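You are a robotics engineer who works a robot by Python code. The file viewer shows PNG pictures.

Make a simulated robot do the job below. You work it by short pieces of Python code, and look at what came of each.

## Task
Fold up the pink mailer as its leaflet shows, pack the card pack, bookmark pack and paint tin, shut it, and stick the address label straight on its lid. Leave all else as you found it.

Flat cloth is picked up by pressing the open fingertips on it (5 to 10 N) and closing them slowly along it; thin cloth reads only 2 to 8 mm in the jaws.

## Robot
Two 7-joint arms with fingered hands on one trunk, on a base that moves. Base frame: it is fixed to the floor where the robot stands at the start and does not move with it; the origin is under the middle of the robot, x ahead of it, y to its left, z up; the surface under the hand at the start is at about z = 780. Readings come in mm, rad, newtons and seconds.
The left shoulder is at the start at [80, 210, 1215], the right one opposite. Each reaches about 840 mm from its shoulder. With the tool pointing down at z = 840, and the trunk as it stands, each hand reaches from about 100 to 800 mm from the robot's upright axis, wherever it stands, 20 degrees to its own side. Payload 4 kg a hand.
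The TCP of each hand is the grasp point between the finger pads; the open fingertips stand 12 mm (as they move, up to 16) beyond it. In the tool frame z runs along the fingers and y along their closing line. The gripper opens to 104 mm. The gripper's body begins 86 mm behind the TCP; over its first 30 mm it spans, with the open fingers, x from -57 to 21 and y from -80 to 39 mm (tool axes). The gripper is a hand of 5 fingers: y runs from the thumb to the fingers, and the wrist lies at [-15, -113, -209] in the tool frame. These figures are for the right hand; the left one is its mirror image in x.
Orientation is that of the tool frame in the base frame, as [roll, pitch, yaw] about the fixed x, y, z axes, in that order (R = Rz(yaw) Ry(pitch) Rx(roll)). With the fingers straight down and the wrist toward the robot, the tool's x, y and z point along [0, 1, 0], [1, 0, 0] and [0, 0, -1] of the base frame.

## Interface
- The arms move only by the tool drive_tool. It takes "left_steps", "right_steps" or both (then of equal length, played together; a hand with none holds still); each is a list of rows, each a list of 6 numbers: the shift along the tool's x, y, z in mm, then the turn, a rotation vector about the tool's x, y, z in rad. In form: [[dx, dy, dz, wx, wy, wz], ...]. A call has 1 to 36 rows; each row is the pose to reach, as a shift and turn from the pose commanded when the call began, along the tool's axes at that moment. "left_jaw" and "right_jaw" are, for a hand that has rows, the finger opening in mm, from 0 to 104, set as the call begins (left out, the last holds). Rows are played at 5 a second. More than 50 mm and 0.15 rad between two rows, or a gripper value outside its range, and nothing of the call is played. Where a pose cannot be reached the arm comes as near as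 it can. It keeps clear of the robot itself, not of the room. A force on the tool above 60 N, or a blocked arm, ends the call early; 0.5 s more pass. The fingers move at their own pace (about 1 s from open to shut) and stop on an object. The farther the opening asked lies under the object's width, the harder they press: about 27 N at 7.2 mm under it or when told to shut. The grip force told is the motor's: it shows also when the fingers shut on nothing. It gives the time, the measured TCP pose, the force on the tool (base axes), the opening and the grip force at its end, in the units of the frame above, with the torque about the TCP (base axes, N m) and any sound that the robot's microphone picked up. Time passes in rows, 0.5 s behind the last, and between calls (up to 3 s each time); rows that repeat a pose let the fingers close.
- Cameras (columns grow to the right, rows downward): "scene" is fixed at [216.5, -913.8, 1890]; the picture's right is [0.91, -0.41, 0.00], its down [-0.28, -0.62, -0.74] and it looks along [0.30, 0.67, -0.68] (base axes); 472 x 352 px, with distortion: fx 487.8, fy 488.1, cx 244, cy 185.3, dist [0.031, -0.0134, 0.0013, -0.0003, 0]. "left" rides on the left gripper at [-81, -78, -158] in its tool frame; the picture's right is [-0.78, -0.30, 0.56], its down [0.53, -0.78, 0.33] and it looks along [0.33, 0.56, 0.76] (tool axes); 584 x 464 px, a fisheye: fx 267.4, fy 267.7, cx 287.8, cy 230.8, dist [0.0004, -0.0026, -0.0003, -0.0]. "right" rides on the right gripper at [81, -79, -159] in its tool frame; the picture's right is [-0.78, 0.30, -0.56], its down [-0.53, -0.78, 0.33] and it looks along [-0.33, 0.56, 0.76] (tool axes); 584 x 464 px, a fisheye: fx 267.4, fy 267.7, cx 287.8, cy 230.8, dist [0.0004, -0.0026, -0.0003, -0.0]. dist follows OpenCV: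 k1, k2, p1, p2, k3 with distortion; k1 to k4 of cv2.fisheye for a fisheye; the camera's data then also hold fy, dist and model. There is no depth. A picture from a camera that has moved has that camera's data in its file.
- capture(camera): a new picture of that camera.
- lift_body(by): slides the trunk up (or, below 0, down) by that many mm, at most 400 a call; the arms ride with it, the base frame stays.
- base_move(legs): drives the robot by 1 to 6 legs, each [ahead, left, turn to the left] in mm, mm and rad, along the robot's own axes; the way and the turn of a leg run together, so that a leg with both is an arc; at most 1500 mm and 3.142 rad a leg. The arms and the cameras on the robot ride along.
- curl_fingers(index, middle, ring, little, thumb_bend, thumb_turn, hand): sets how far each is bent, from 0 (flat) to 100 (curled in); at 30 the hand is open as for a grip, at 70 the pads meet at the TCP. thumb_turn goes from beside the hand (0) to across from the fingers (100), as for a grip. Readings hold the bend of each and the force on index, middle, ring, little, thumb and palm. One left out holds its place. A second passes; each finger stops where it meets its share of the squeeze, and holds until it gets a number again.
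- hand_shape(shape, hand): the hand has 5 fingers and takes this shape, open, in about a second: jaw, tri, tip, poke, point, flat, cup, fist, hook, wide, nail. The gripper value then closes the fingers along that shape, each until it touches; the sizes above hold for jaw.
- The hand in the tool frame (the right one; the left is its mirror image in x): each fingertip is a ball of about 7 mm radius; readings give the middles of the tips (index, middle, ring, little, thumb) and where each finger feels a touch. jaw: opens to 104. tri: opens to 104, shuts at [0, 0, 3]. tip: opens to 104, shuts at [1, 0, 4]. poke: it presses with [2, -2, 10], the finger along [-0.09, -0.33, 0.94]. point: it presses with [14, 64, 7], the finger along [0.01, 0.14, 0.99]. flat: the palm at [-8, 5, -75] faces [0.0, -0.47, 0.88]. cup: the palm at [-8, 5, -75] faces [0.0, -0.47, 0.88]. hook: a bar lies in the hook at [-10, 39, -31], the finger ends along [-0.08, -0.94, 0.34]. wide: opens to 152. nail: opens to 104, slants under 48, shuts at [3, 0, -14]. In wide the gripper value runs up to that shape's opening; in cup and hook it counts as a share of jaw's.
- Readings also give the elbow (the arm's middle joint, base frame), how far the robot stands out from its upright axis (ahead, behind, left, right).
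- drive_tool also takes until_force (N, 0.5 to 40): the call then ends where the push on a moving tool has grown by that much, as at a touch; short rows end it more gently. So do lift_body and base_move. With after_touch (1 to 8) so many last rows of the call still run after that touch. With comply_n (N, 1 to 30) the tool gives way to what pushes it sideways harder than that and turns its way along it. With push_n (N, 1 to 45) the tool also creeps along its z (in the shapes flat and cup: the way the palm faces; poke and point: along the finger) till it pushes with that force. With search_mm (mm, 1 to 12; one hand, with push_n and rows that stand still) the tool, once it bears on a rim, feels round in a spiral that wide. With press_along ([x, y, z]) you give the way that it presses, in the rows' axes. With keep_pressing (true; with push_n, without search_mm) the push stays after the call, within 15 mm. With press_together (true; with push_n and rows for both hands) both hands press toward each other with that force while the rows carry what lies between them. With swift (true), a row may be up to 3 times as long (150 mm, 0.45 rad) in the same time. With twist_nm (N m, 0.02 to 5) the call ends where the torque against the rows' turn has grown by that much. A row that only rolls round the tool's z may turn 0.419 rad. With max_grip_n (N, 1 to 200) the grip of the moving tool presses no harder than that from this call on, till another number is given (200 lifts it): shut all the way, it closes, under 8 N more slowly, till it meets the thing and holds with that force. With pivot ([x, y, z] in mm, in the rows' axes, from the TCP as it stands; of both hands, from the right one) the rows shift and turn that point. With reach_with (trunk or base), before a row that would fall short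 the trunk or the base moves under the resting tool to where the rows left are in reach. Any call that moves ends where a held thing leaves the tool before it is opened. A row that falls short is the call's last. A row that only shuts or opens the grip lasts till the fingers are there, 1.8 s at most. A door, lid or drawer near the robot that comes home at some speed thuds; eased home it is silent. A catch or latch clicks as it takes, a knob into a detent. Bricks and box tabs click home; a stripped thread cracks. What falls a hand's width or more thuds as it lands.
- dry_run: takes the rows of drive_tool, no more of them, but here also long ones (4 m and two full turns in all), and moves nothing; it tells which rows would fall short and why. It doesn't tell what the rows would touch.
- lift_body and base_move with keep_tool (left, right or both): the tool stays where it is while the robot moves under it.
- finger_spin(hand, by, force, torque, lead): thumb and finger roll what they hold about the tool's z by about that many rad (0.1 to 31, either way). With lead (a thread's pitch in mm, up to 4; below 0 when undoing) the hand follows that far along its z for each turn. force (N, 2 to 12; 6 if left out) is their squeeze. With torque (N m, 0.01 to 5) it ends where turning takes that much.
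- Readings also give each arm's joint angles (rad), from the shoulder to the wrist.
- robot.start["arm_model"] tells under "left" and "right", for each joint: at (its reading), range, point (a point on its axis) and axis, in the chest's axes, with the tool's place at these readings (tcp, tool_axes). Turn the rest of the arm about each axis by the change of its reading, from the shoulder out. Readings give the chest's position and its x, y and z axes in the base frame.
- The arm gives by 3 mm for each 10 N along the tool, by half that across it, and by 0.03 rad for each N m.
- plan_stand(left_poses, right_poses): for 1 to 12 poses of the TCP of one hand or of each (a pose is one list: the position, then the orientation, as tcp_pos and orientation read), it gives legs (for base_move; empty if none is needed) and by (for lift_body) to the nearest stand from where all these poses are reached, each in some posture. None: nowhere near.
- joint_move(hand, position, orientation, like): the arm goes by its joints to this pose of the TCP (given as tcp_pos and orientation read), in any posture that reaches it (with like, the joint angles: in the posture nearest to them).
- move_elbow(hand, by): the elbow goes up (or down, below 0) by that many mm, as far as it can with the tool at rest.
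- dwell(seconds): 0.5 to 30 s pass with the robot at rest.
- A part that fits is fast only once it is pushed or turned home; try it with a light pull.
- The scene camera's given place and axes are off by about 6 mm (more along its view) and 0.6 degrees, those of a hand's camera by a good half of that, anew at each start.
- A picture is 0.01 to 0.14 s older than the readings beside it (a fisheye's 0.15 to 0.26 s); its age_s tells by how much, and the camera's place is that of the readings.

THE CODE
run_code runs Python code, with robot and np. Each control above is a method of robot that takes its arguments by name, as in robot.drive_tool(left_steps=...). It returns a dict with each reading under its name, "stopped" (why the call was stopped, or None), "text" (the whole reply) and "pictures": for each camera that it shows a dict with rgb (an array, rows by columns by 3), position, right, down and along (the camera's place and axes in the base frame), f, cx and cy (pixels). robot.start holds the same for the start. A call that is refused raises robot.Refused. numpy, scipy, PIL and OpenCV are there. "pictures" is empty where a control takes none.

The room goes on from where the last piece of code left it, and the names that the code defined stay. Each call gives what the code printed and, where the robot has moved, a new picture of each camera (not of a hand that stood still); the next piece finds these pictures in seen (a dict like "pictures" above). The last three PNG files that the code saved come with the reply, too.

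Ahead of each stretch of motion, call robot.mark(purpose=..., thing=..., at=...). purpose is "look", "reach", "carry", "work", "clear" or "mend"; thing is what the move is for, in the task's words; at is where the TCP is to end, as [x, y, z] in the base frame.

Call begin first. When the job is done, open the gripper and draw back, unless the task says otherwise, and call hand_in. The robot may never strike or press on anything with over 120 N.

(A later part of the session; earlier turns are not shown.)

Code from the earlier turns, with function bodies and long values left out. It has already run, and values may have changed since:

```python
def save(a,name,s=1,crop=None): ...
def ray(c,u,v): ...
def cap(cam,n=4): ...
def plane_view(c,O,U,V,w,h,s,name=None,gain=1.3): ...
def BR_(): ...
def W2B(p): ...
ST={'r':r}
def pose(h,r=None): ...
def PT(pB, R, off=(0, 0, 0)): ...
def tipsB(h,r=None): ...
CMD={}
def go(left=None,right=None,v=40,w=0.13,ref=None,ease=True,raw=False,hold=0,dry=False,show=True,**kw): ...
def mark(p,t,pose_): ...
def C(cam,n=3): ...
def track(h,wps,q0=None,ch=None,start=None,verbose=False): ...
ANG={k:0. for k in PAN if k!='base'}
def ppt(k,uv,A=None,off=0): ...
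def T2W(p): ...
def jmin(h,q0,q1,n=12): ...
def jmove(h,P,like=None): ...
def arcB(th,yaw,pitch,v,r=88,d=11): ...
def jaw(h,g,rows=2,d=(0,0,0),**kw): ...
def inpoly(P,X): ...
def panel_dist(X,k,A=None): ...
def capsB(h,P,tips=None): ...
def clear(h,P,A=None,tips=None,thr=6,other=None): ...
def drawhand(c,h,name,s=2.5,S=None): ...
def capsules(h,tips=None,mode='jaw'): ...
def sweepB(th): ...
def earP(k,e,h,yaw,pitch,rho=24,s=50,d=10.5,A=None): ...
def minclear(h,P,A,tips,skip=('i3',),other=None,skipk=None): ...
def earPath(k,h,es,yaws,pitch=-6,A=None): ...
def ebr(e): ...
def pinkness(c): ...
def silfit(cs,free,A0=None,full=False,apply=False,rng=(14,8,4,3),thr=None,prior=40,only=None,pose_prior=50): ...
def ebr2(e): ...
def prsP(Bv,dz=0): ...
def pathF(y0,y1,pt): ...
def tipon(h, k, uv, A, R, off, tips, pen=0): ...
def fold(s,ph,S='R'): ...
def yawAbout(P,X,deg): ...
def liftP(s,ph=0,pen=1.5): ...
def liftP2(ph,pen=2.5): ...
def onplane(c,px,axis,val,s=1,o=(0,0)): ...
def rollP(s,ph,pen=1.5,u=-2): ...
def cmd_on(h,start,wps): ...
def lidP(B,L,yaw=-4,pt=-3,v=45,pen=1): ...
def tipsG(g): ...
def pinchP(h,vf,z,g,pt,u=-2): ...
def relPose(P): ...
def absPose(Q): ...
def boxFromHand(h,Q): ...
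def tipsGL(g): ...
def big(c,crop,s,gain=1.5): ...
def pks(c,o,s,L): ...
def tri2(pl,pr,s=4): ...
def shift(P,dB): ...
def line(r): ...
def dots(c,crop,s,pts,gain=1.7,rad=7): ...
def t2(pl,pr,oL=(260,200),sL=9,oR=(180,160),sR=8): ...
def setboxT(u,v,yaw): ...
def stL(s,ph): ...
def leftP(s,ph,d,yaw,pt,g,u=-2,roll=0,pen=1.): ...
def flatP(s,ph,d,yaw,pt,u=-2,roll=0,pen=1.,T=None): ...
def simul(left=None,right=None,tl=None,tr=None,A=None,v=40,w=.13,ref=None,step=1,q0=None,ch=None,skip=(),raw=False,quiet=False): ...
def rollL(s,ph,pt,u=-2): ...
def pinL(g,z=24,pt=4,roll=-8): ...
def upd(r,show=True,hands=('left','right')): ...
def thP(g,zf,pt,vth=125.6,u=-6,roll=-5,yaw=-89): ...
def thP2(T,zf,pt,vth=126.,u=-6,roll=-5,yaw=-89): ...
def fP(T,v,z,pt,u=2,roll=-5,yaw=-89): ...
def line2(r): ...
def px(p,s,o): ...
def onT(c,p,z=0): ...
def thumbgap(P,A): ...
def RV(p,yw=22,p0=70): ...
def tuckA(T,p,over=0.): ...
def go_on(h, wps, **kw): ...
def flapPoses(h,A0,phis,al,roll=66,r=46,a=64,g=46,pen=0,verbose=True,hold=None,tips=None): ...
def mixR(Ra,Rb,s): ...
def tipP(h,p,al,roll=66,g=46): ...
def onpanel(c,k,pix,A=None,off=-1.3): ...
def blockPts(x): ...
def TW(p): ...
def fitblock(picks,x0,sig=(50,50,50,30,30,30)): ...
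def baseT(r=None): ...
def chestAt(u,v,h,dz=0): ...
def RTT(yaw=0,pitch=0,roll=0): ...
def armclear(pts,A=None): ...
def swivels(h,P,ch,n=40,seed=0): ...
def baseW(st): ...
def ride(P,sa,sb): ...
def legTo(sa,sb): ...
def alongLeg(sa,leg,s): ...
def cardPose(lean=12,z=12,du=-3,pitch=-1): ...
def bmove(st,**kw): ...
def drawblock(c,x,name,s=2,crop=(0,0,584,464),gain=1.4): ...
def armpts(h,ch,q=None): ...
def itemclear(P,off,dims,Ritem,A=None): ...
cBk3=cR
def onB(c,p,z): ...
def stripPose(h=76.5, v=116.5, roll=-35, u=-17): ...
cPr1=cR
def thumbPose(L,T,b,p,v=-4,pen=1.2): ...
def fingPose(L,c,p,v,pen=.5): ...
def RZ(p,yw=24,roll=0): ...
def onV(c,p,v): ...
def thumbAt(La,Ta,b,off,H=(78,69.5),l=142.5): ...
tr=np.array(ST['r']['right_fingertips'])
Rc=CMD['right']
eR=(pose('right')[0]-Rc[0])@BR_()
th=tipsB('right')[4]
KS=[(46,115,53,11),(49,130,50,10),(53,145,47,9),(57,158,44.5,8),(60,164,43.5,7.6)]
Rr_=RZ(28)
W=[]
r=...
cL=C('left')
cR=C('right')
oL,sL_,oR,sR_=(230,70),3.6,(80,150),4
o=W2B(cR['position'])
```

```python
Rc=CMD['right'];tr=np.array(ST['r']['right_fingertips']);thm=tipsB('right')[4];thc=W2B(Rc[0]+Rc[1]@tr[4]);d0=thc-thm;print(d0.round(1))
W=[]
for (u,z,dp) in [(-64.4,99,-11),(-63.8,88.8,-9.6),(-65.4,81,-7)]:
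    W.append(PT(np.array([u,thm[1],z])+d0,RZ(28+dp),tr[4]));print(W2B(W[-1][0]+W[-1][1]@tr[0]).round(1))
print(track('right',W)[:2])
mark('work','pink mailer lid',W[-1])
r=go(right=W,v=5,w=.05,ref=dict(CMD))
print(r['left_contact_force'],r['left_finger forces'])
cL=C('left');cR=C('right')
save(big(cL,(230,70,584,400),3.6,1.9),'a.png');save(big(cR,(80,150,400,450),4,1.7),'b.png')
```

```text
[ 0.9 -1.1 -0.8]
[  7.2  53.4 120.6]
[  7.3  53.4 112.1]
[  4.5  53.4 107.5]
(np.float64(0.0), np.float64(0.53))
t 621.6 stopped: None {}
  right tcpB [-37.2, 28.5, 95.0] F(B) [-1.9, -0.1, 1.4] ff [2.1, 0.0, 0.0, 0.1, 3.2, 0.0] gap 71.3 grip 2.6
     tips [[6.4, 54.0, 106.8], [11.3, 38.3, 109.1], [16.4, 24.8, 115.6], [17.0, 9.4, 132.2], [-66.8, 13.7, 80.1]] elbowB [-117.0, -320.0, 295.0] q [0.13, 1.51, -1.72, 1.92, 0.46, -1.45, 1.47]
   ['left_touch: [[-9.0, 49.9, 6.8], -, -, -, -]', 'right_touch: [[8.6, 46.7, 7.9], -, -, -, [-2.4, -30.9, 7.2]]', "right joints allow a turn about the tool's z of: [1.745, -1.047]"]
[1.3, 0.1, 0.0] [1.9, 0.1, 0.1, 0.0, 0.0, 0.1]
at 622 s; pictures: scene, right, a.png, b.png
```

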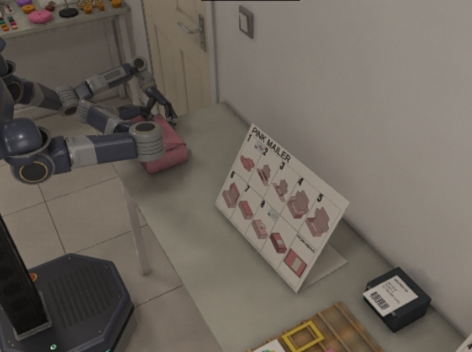

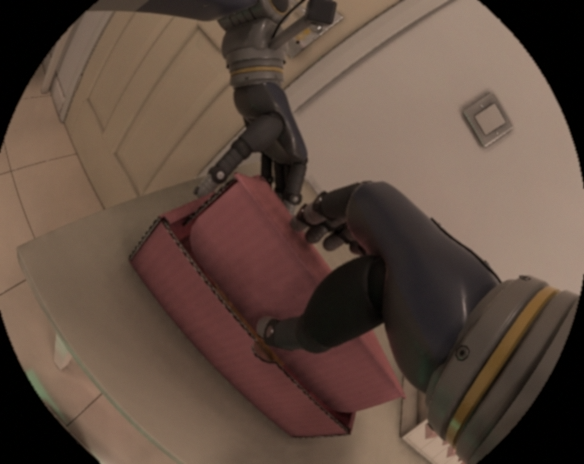

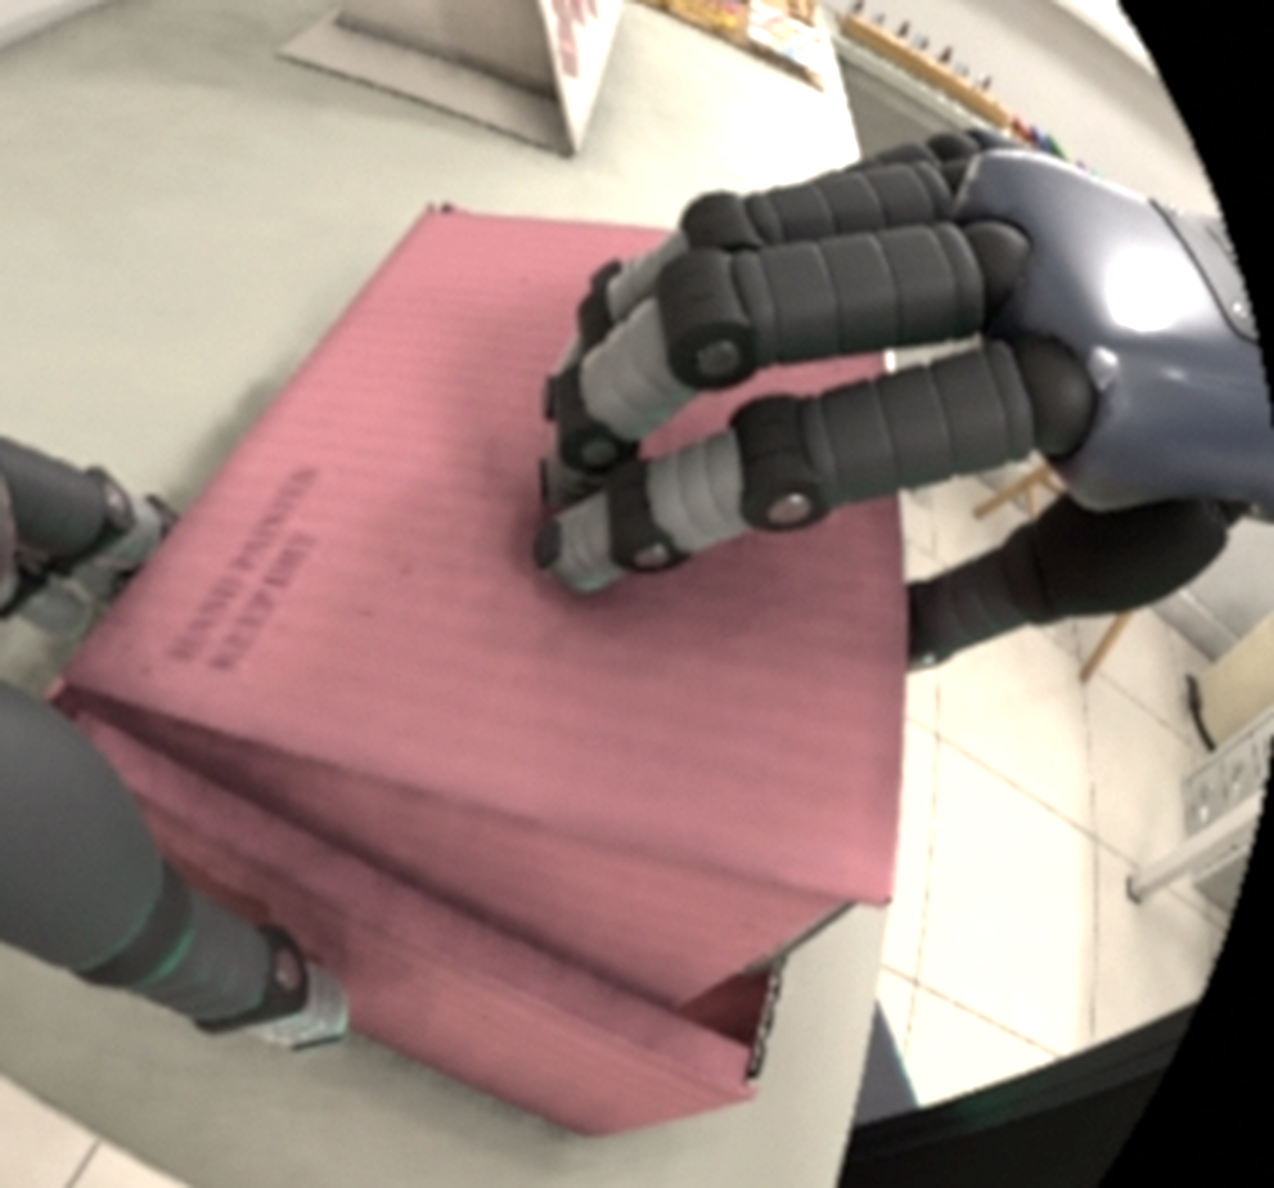

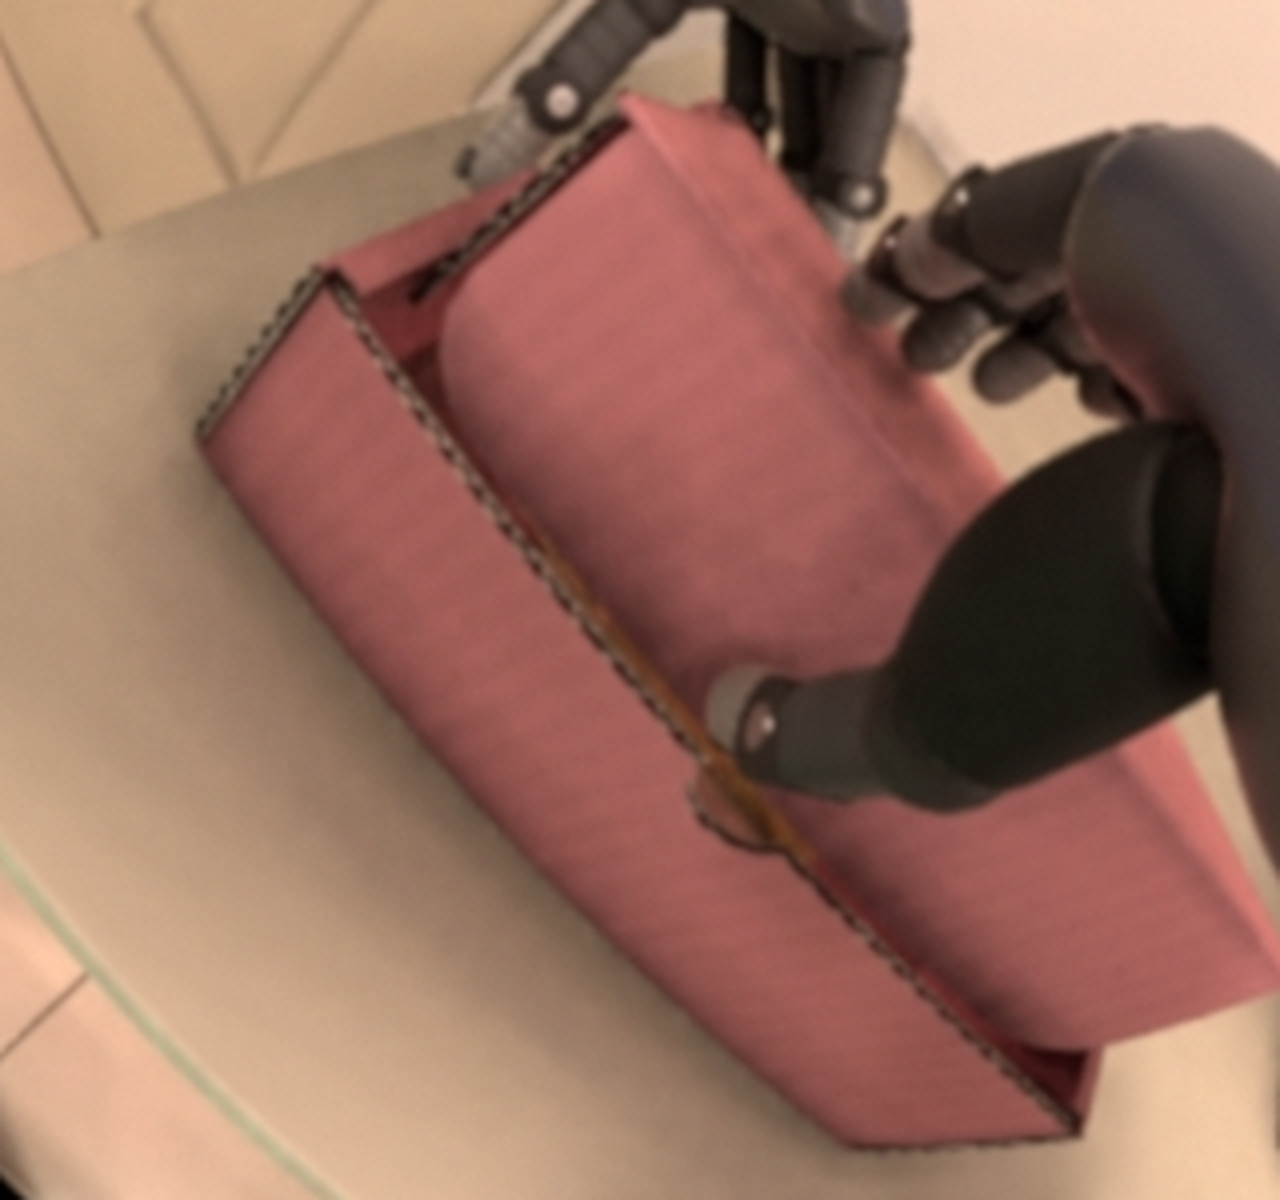

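```python
for n,a,b in [('lid left',(888,900),(622,92)),('F left',(752,1075),(335,278)),('base',(595,1135),(200,437))]: print(n,t2(a,b,oL,sL_,oR,sR_))
print('F right',onB(cR,px((1078,1128),sR_,oR),68.3),'F left',onB(cR,px((335,278),sR_,oR),68.3))
o=W2B(cR['position'])
for p in [(545,538),(660,675),(812,848),(1000,1018)]:
    d=ray(cR,*px(p,sR_,oR))@BR_();print(p,[(z,float(round((o+d*(z-o[2])/d[2])[0],1))) for z in (58,62,66,70)],round((o+d*(64-o[2])/d[2])[1]))
```

```text
lid left (array([-54.2, 104.6, 123.8]), [array([-0. ,  0.7]), array([0.5, 0.2])])
F left (array([-72.1, 112.9,  68.7]), [array([-0. ,  0.3]), array([0.3, 0.2])])
base (array([-73.5, 115.3,   3.5]), [array([-0. , -0.4]), array([-0.4, -0.2])])
F right [ -70.79340965 -114.07021389   68.3       ] F left [-71.83147229 113.25451455  68.3       ]
(545, 538) [(58, -58.9), (62, -62.4), (66, -65.9), (70, -69.5)] 57
(660, 675) [(58, -58.1), (62, -61.6), (66, -65.2), (70, -68.8)] 26
(812, 848) [(58, -58.2), (62, -61.7), (66, -65.3), (70, -68.9)] -19
(1000, 1018) [(58, -53.5), (62, -57.2), (66, -60.9), (70, -64.6)] -82
at 622 s; pictures: none, as the robot has not moved
```

```python
Rc=CMD['right'];tr=np.array(ST['r']['right_fingertips']);im=tipsB('right')[0];ic=W2B(Rc[0]+Rc[1]@tr[0]);d0=ic-im;print(d0.round(1))
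def idxAt(L): a=np.radians(L-5);return np.array([78-80.7*np.sin(a),im[1],69.5+80.7*np.cos(a)])
W=[PT(idxAt(71)+d0+[0.6,0,0],RZ(14),tr[0])]
r=go(right=W,v=5,w=.05,ref=dict(CMD))
if tipsB('right')[4][2]>82 and r['right_finger forces'][0]>1.5:
    r=upd(robot.curl_fingers(thumb_bend=35,hand='right'),hands=('right',))
cL=C('left');cR=C('right')
save(big(cL,(230,70,584,400),3,1.9),'a.png');save(big(cR,(80,150,400,450),3,1.7),'b.png')
```

```text
[-0.7 -0.3  0.3]
t 622.9 stopped: None {}
  right tcpB [-38.6, 28.9, 97.3] F(B) [-0.9, 0.3, 3.4] ff [5.2, 0.0, 0.1, 0.0, 2.9, 0.1] gap 72.3 grip 4.3
     tips [[4.9, 54.1, 102.5], [11.1, 38.5, 106.0], [16.8, 25.0, 111.8], [19.3, 9.5, 128.1], [-70.7, 15.0, 85.0]] elbowB [-118.0, -321.0, 297.0] q [0.15, 1.52, -1.66, 1.88, 0.61, -1.41, 1.41]
   ['left_touch: [[-10.1, 51.4, 6.3], -, -, -, -]', 'right_touch: [[8.4, 47.0, 7.8], -, -, -, [-1.8, -31.9, 6.2]]', "right joints allow a turn about the tool's z of: [1.92, -3.84]"]
t 624.1 stopped: None {}
  right tcpB [-37.5, 27.7, 98.2] F(B) [1.2, -0.9, 4.7] ff [5.0, 0.1, 0.0, 0.0, 0.0, 0.1] gap 80.6 grip 2.4
     tips [[5.2, 53.3, 103.6], [12.3, 37.2, 106.9], [18.0, 23.7, 112.8], [20.4, 8.2, 129.2], [-77.9, 7.2, 84.3]] elbowB [-119.0, -324.0, 295.0] q [0.15, 1.52, -1.66, 1.88, 0.61, -1.41, 1.4]
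   ['right_touch: [[8.5, 45.9, 9.1], -, -, -, -]']
at 624 s; pictures: scene, right, a.png, b.png
```

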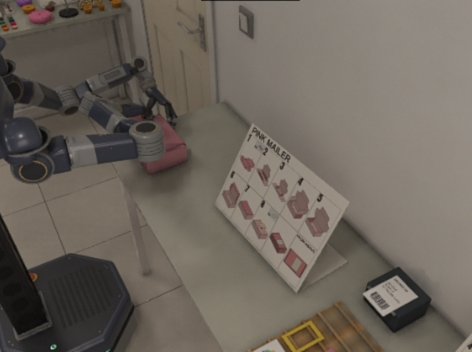

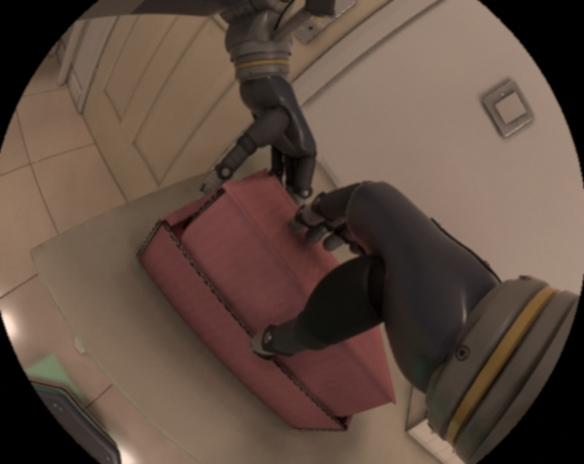

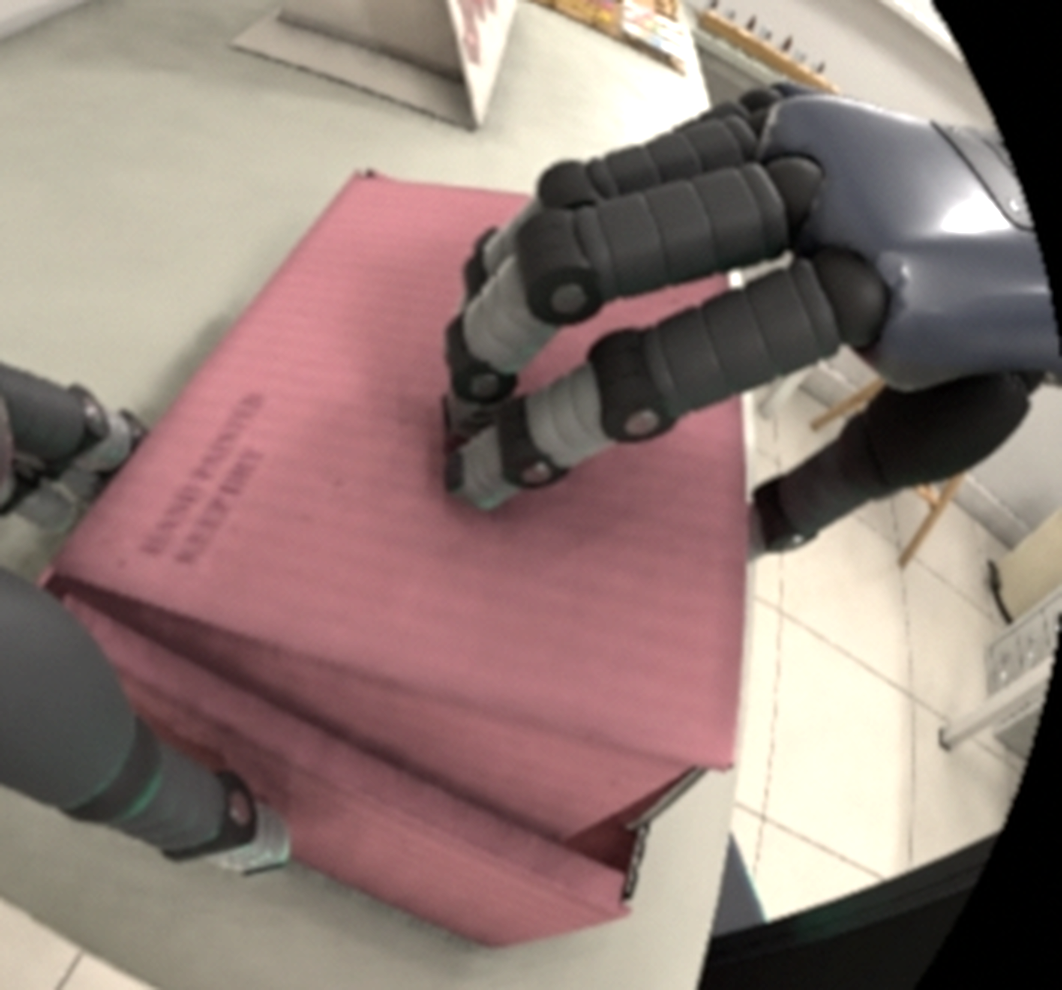

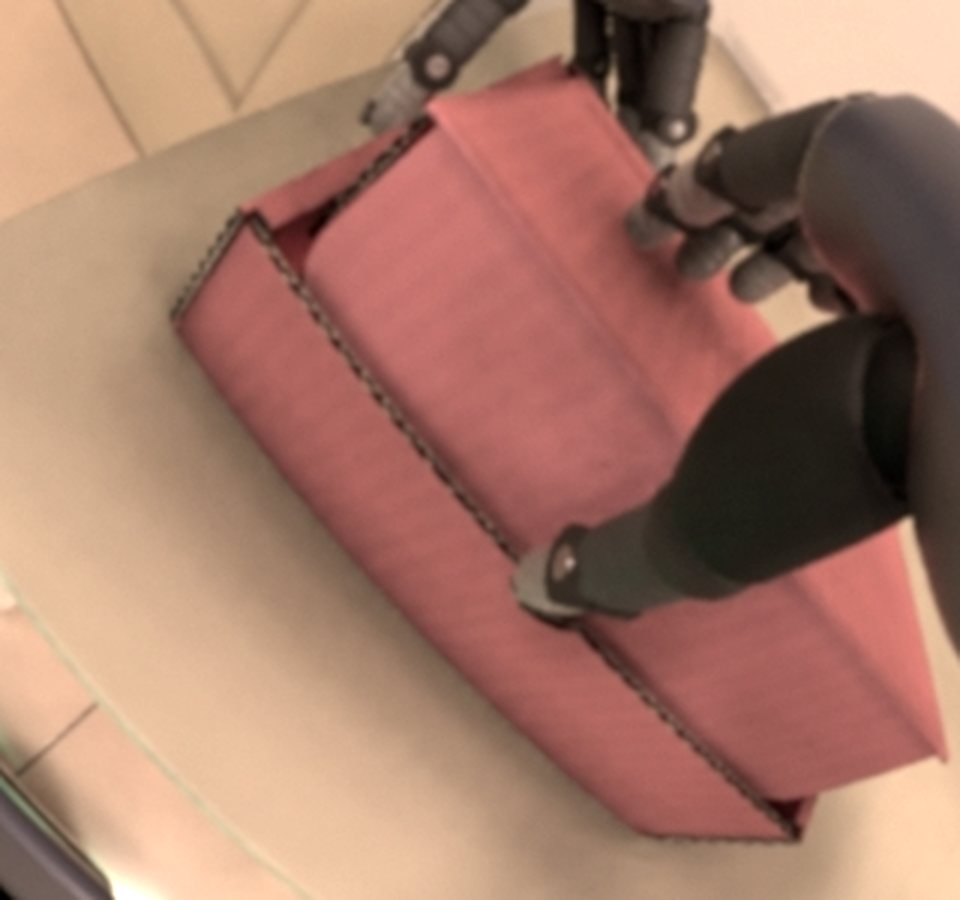

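```python
Rc=CMD['right'];tr=np.array(ST['r']['right_fingertips']);im=tipsB('right')[0];ic=W2B(Rc[0]+Rc[1]@tr[0]);d0=ic-im;print(d0.round(1))
W=[PT(idxAt(L_)+d0+[du,0,0],RZ(p),tr[0]) for L_,p,du in [(76,10,1),(83,6,1.5),(89,3,2)]]
for P in W: print(W2B(P[0]+tr@P[1].T)[[0,1,4]].round(1).tolist())
mark('work','pink mailer lid',W[-1])
r=go(right=W,v=5,w=.05,ref=dict(CMD))
print(r['left_contact_force'],r['left_finger forces'])
cL=C('left');cR=C('right')
save(big(cL,(230,70,584,400),3,1.9),'a.png');save(big(cR,(80,130,430,450),3,1.7),'b.png')
```

```text
[-3.1  0.8 -2.7]
[[-0.4, 54.1, 93.1], [7.0, 38.1, 96.0], [-84.4, 7.2, 80.4]]
[[-2.6, 54.1, 83.6], [5.0, 38.1, 85.9], [-87.2, 7.2, 76.7]]
[[-3.4, 54.1, 75.3], [4.3, 38.1, 77.2], [-88.2, 7.2, 72.8]]
t 625.8 stopped: None {}
  right tcpB [-46.0, 28.1, 77.9] F(B) [-0.7, -0.5, 1.9] ff [0.4, 1.7, 0.0, 0.1, 0.0, 0.0] gap 83.3 grip 0.8
     tips [[0.1, 52.9, 77.1], [5.6, 37.6, 79.3], [11.3, 24.5, 81.5], [16.9, 9.1, 97.1], [-88.2, 7.4, 72.2]] elbowB [-122.0, -329.0, 280.0] q [0.18, 1.48, -1.6, 1.8, 0.8, -1.35, 1.28]
   ['right_touch: [[4.9, 51.7, 9.9], [-7.9, 52.3, 10.2], -, -, -]', "right joints allow a turn about the tool's z of: [2.269, -3.491]"]
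[0.2, 0.3, -0.5] [0.1, 0.0, 0.0, 0.0, 0.0, 0.0]
at 626 s; pictures: scene, right, a.png, b.png
```

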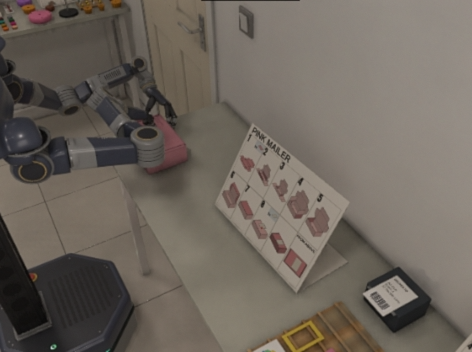

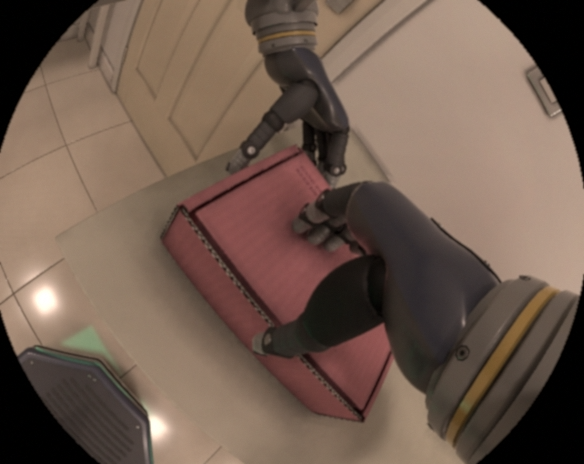

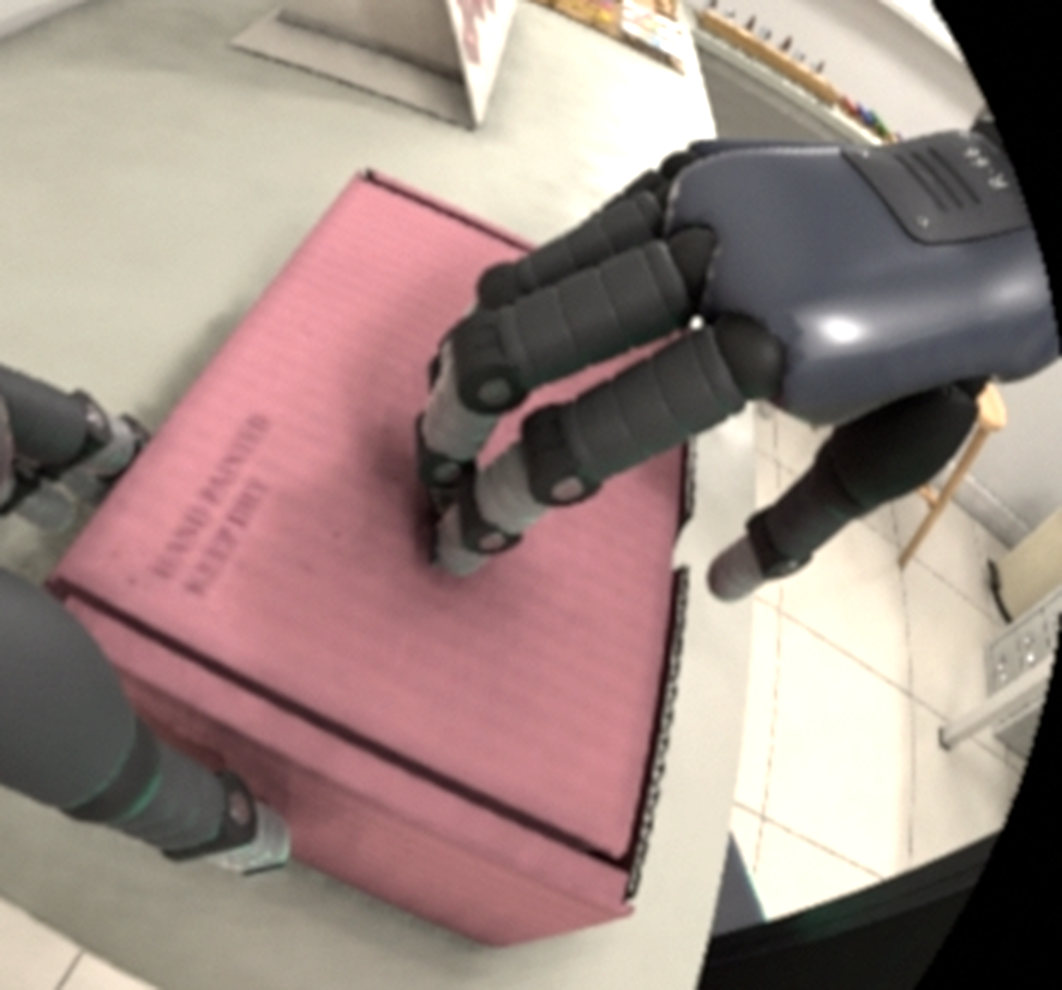

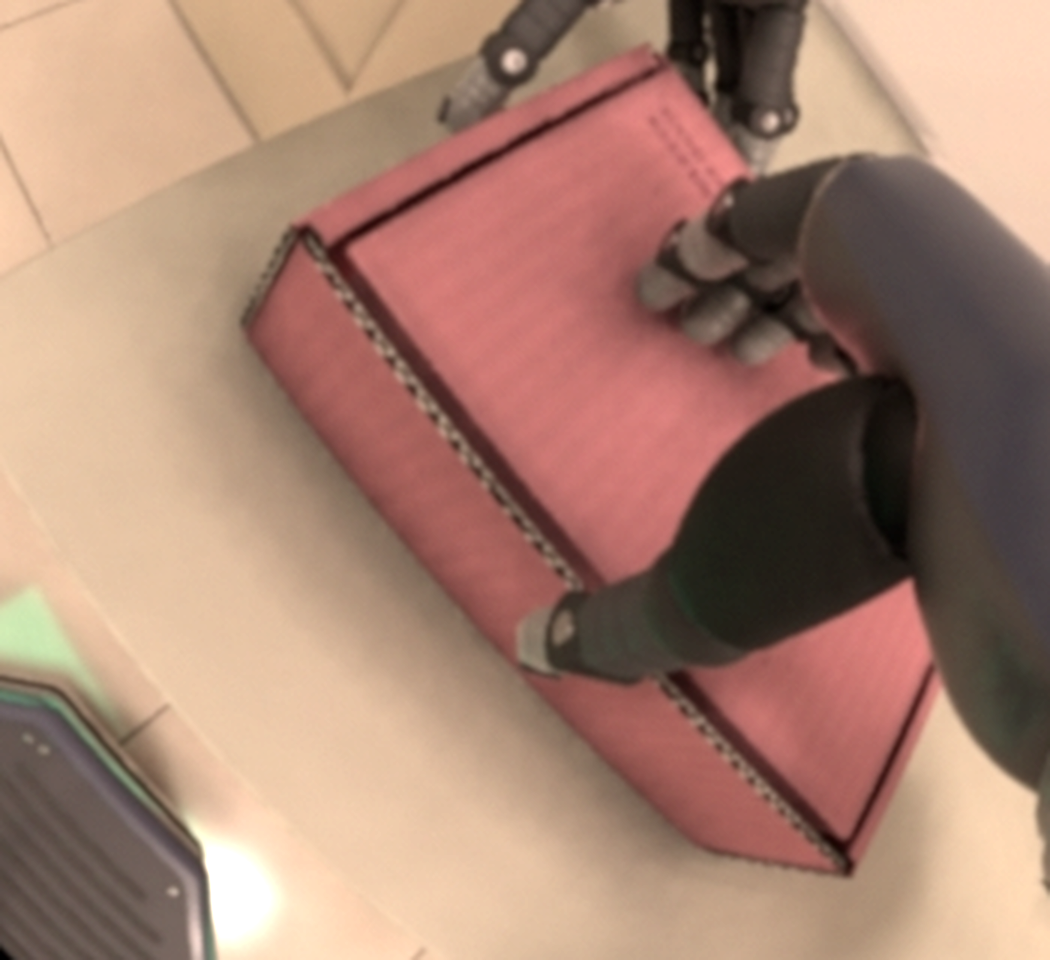

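```python
Rc=CMD['right']
r=go(right=[shift(Rc,(0,0,-d)) for d in (1.5,3,4.5,6)],raw=True,ref=dict(CMD),until_force=7)
cL=C('left');save(big(cL,(230,70,584,400),3,1.9),'a.png')
```

```text
t 627.1 stopped: None {}
  right tcpB [-43.9, 29.2, 75.6] F(B) [-2.1, -1.2, 6.7] ff [4.0, 2.0, 0.0, 0.1, 0.0, 0.1] gap 82.0 grip 3.1
     tips [[-0.5, 55.5, 75.0], [9.6, 38.7, 75.7], [13.3, 25.7, 79.4], [18.9, 10.2, 95.0], [-86.1, 8.4, 69.5]] elbowB [-121.0, -329.0, 285.0] q [0.17, 1.49, -1.61, 1.8, 0.8, -1.34, 1.3]
   ['right_touch: [[10.5, 54.4, 10.1], [-9.3, 54.6, 10.9], -, -, -]', "right joints allow a turn about the tool's z of: [2.269, -3.491]"]
at 627 s; pictures: scene, a.png
```

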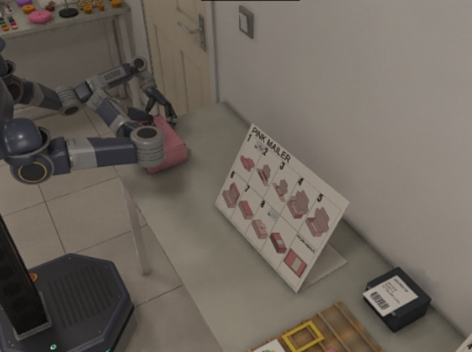

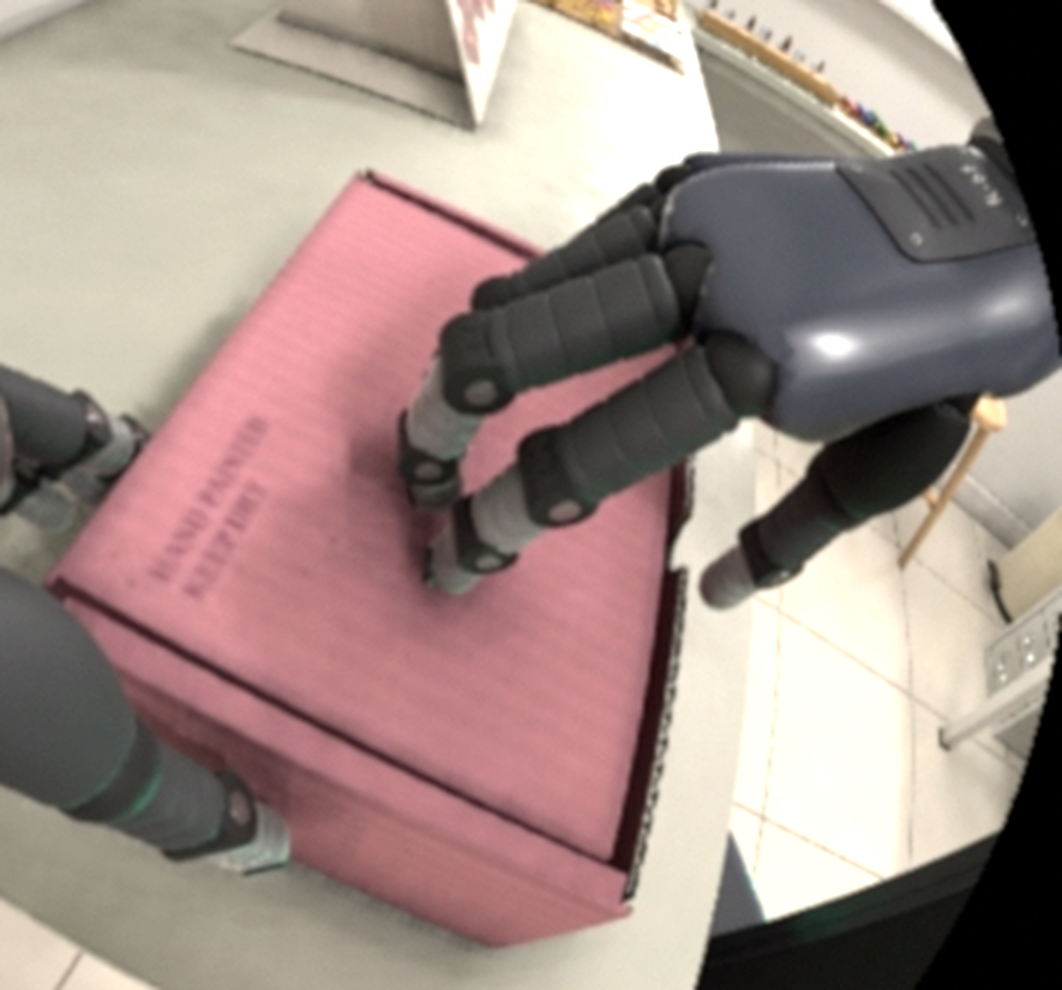

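```python
Rc=CMD['right']
mark('clear','pink mailer lid',shift(Rc,(0,0,24)))
r=go(right=[shift(Rc,(0,0,d)) for d in (4,10,18,24)],raw=True,ref=dict(CMD))
cL=C('left');cR=C('right');save(big(cL,(230,70,584,400),3,1.9),'a.png');save(big(cR,(80,130,430,450),3,1.7),'b.png')
```

```text
t 628.9 stopped: None {}
  right tcpB [-44.5, 28.2, 96.9] F(B) [0.2, 0.7, 0.2] ff [0.1, 0.0, 0.1, 0.0, 0.1, 0.1] gap 88.1 grip 0.0
     tips [[-0.4, 52.8, 96.2], [6.2, 38.7, 95.9], [12.8, 24.5, 100.3], [18.5, 9.2, 116.0], [-91.5, 4.7, 91.0]] elbowB [-120.0, -329.0, 293.0] q [0.17, 1.52, -1.56, 1.8, 0.86, -1.38, 1.26]
   ["right joints allow a turn about the tool's z of: [2.269, -3.491]"]
at 629 s; pictures: scene, right, a.png, b.png
```

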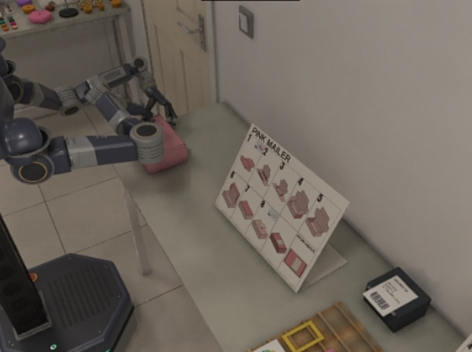

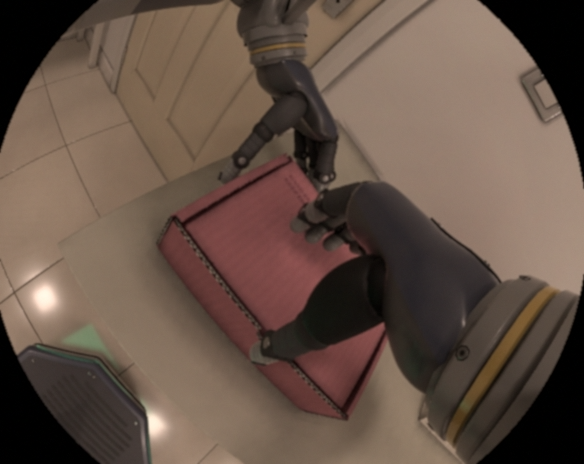

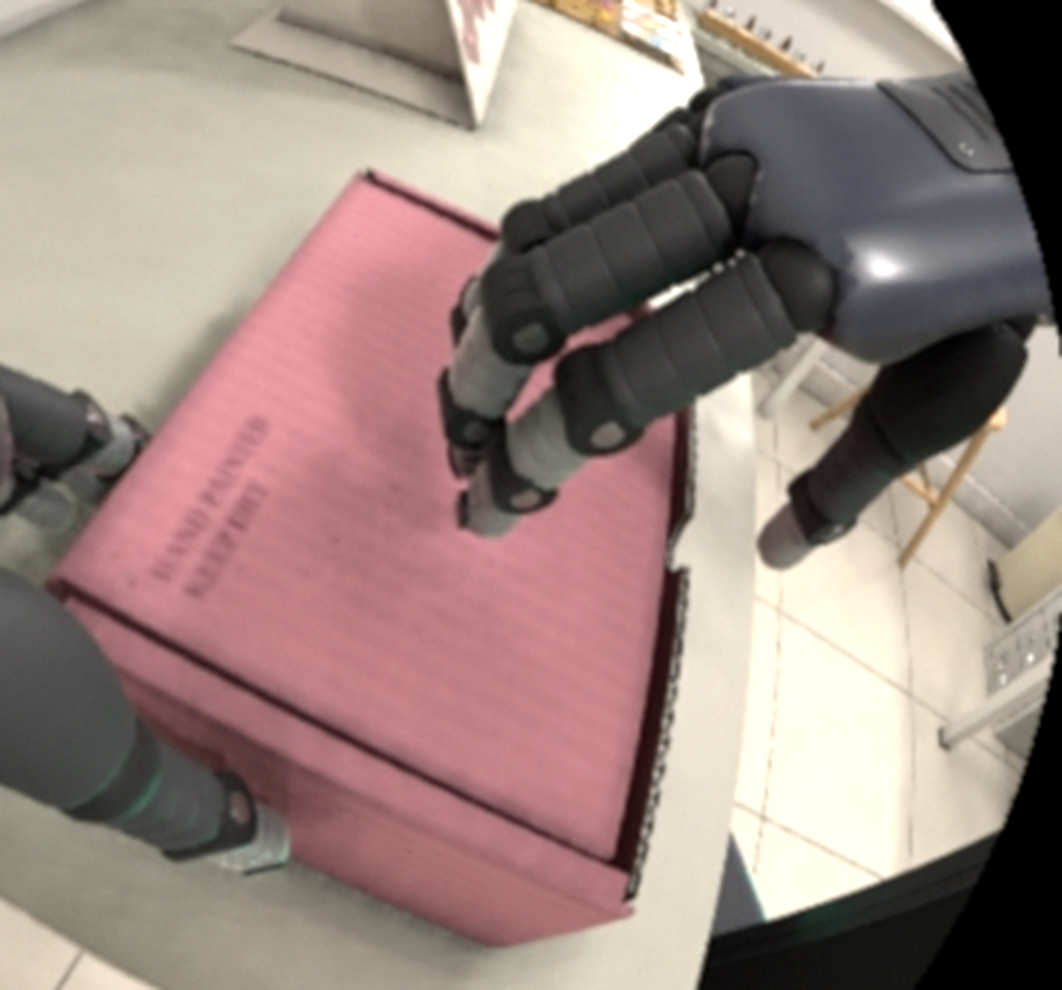

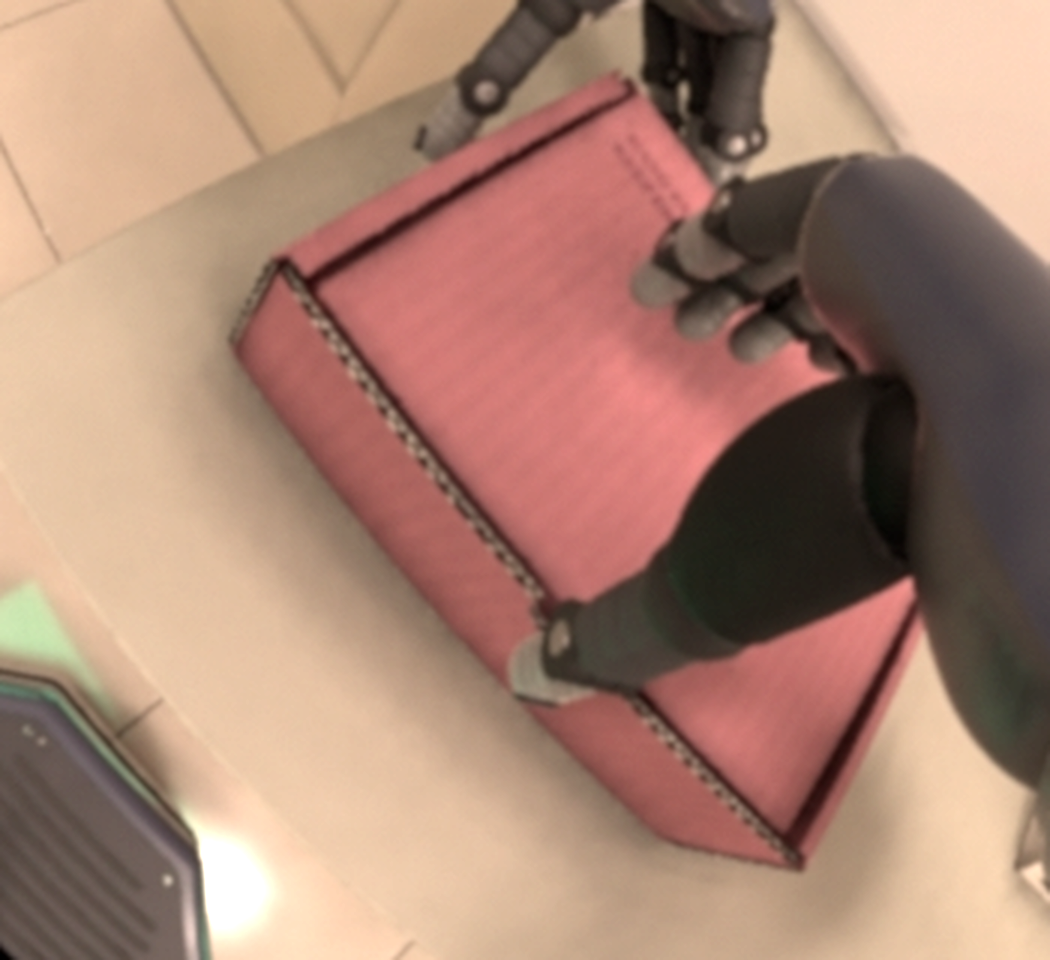

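```python
cLid1,cLid2=cL,cR
O=TW((235,-194,265));Bl=TW((114,-202,0));Br=TW((144,-627,0))
U=(Br-Bl)/np.linalg.norm(Br-Bl);V=(Bl-O);V-=U*(V@U);V/=np.linalg.norm(V)
ims=[plane_view(c,O+U*150+V*130,U,V,290,170,4,gain=1.15) for c in (cBk3,cPr1)]
save(np.vstack(ims),'a.png')
cS=cap('scene',8);save(big(cS,(350,255,445,345),11,1.6),'b.png')
save(big(cPr1,(30,0,170,100),8,1.8),'c.png')
```

```text
at 629 s; pictures: a.png, b.png, c.png
```

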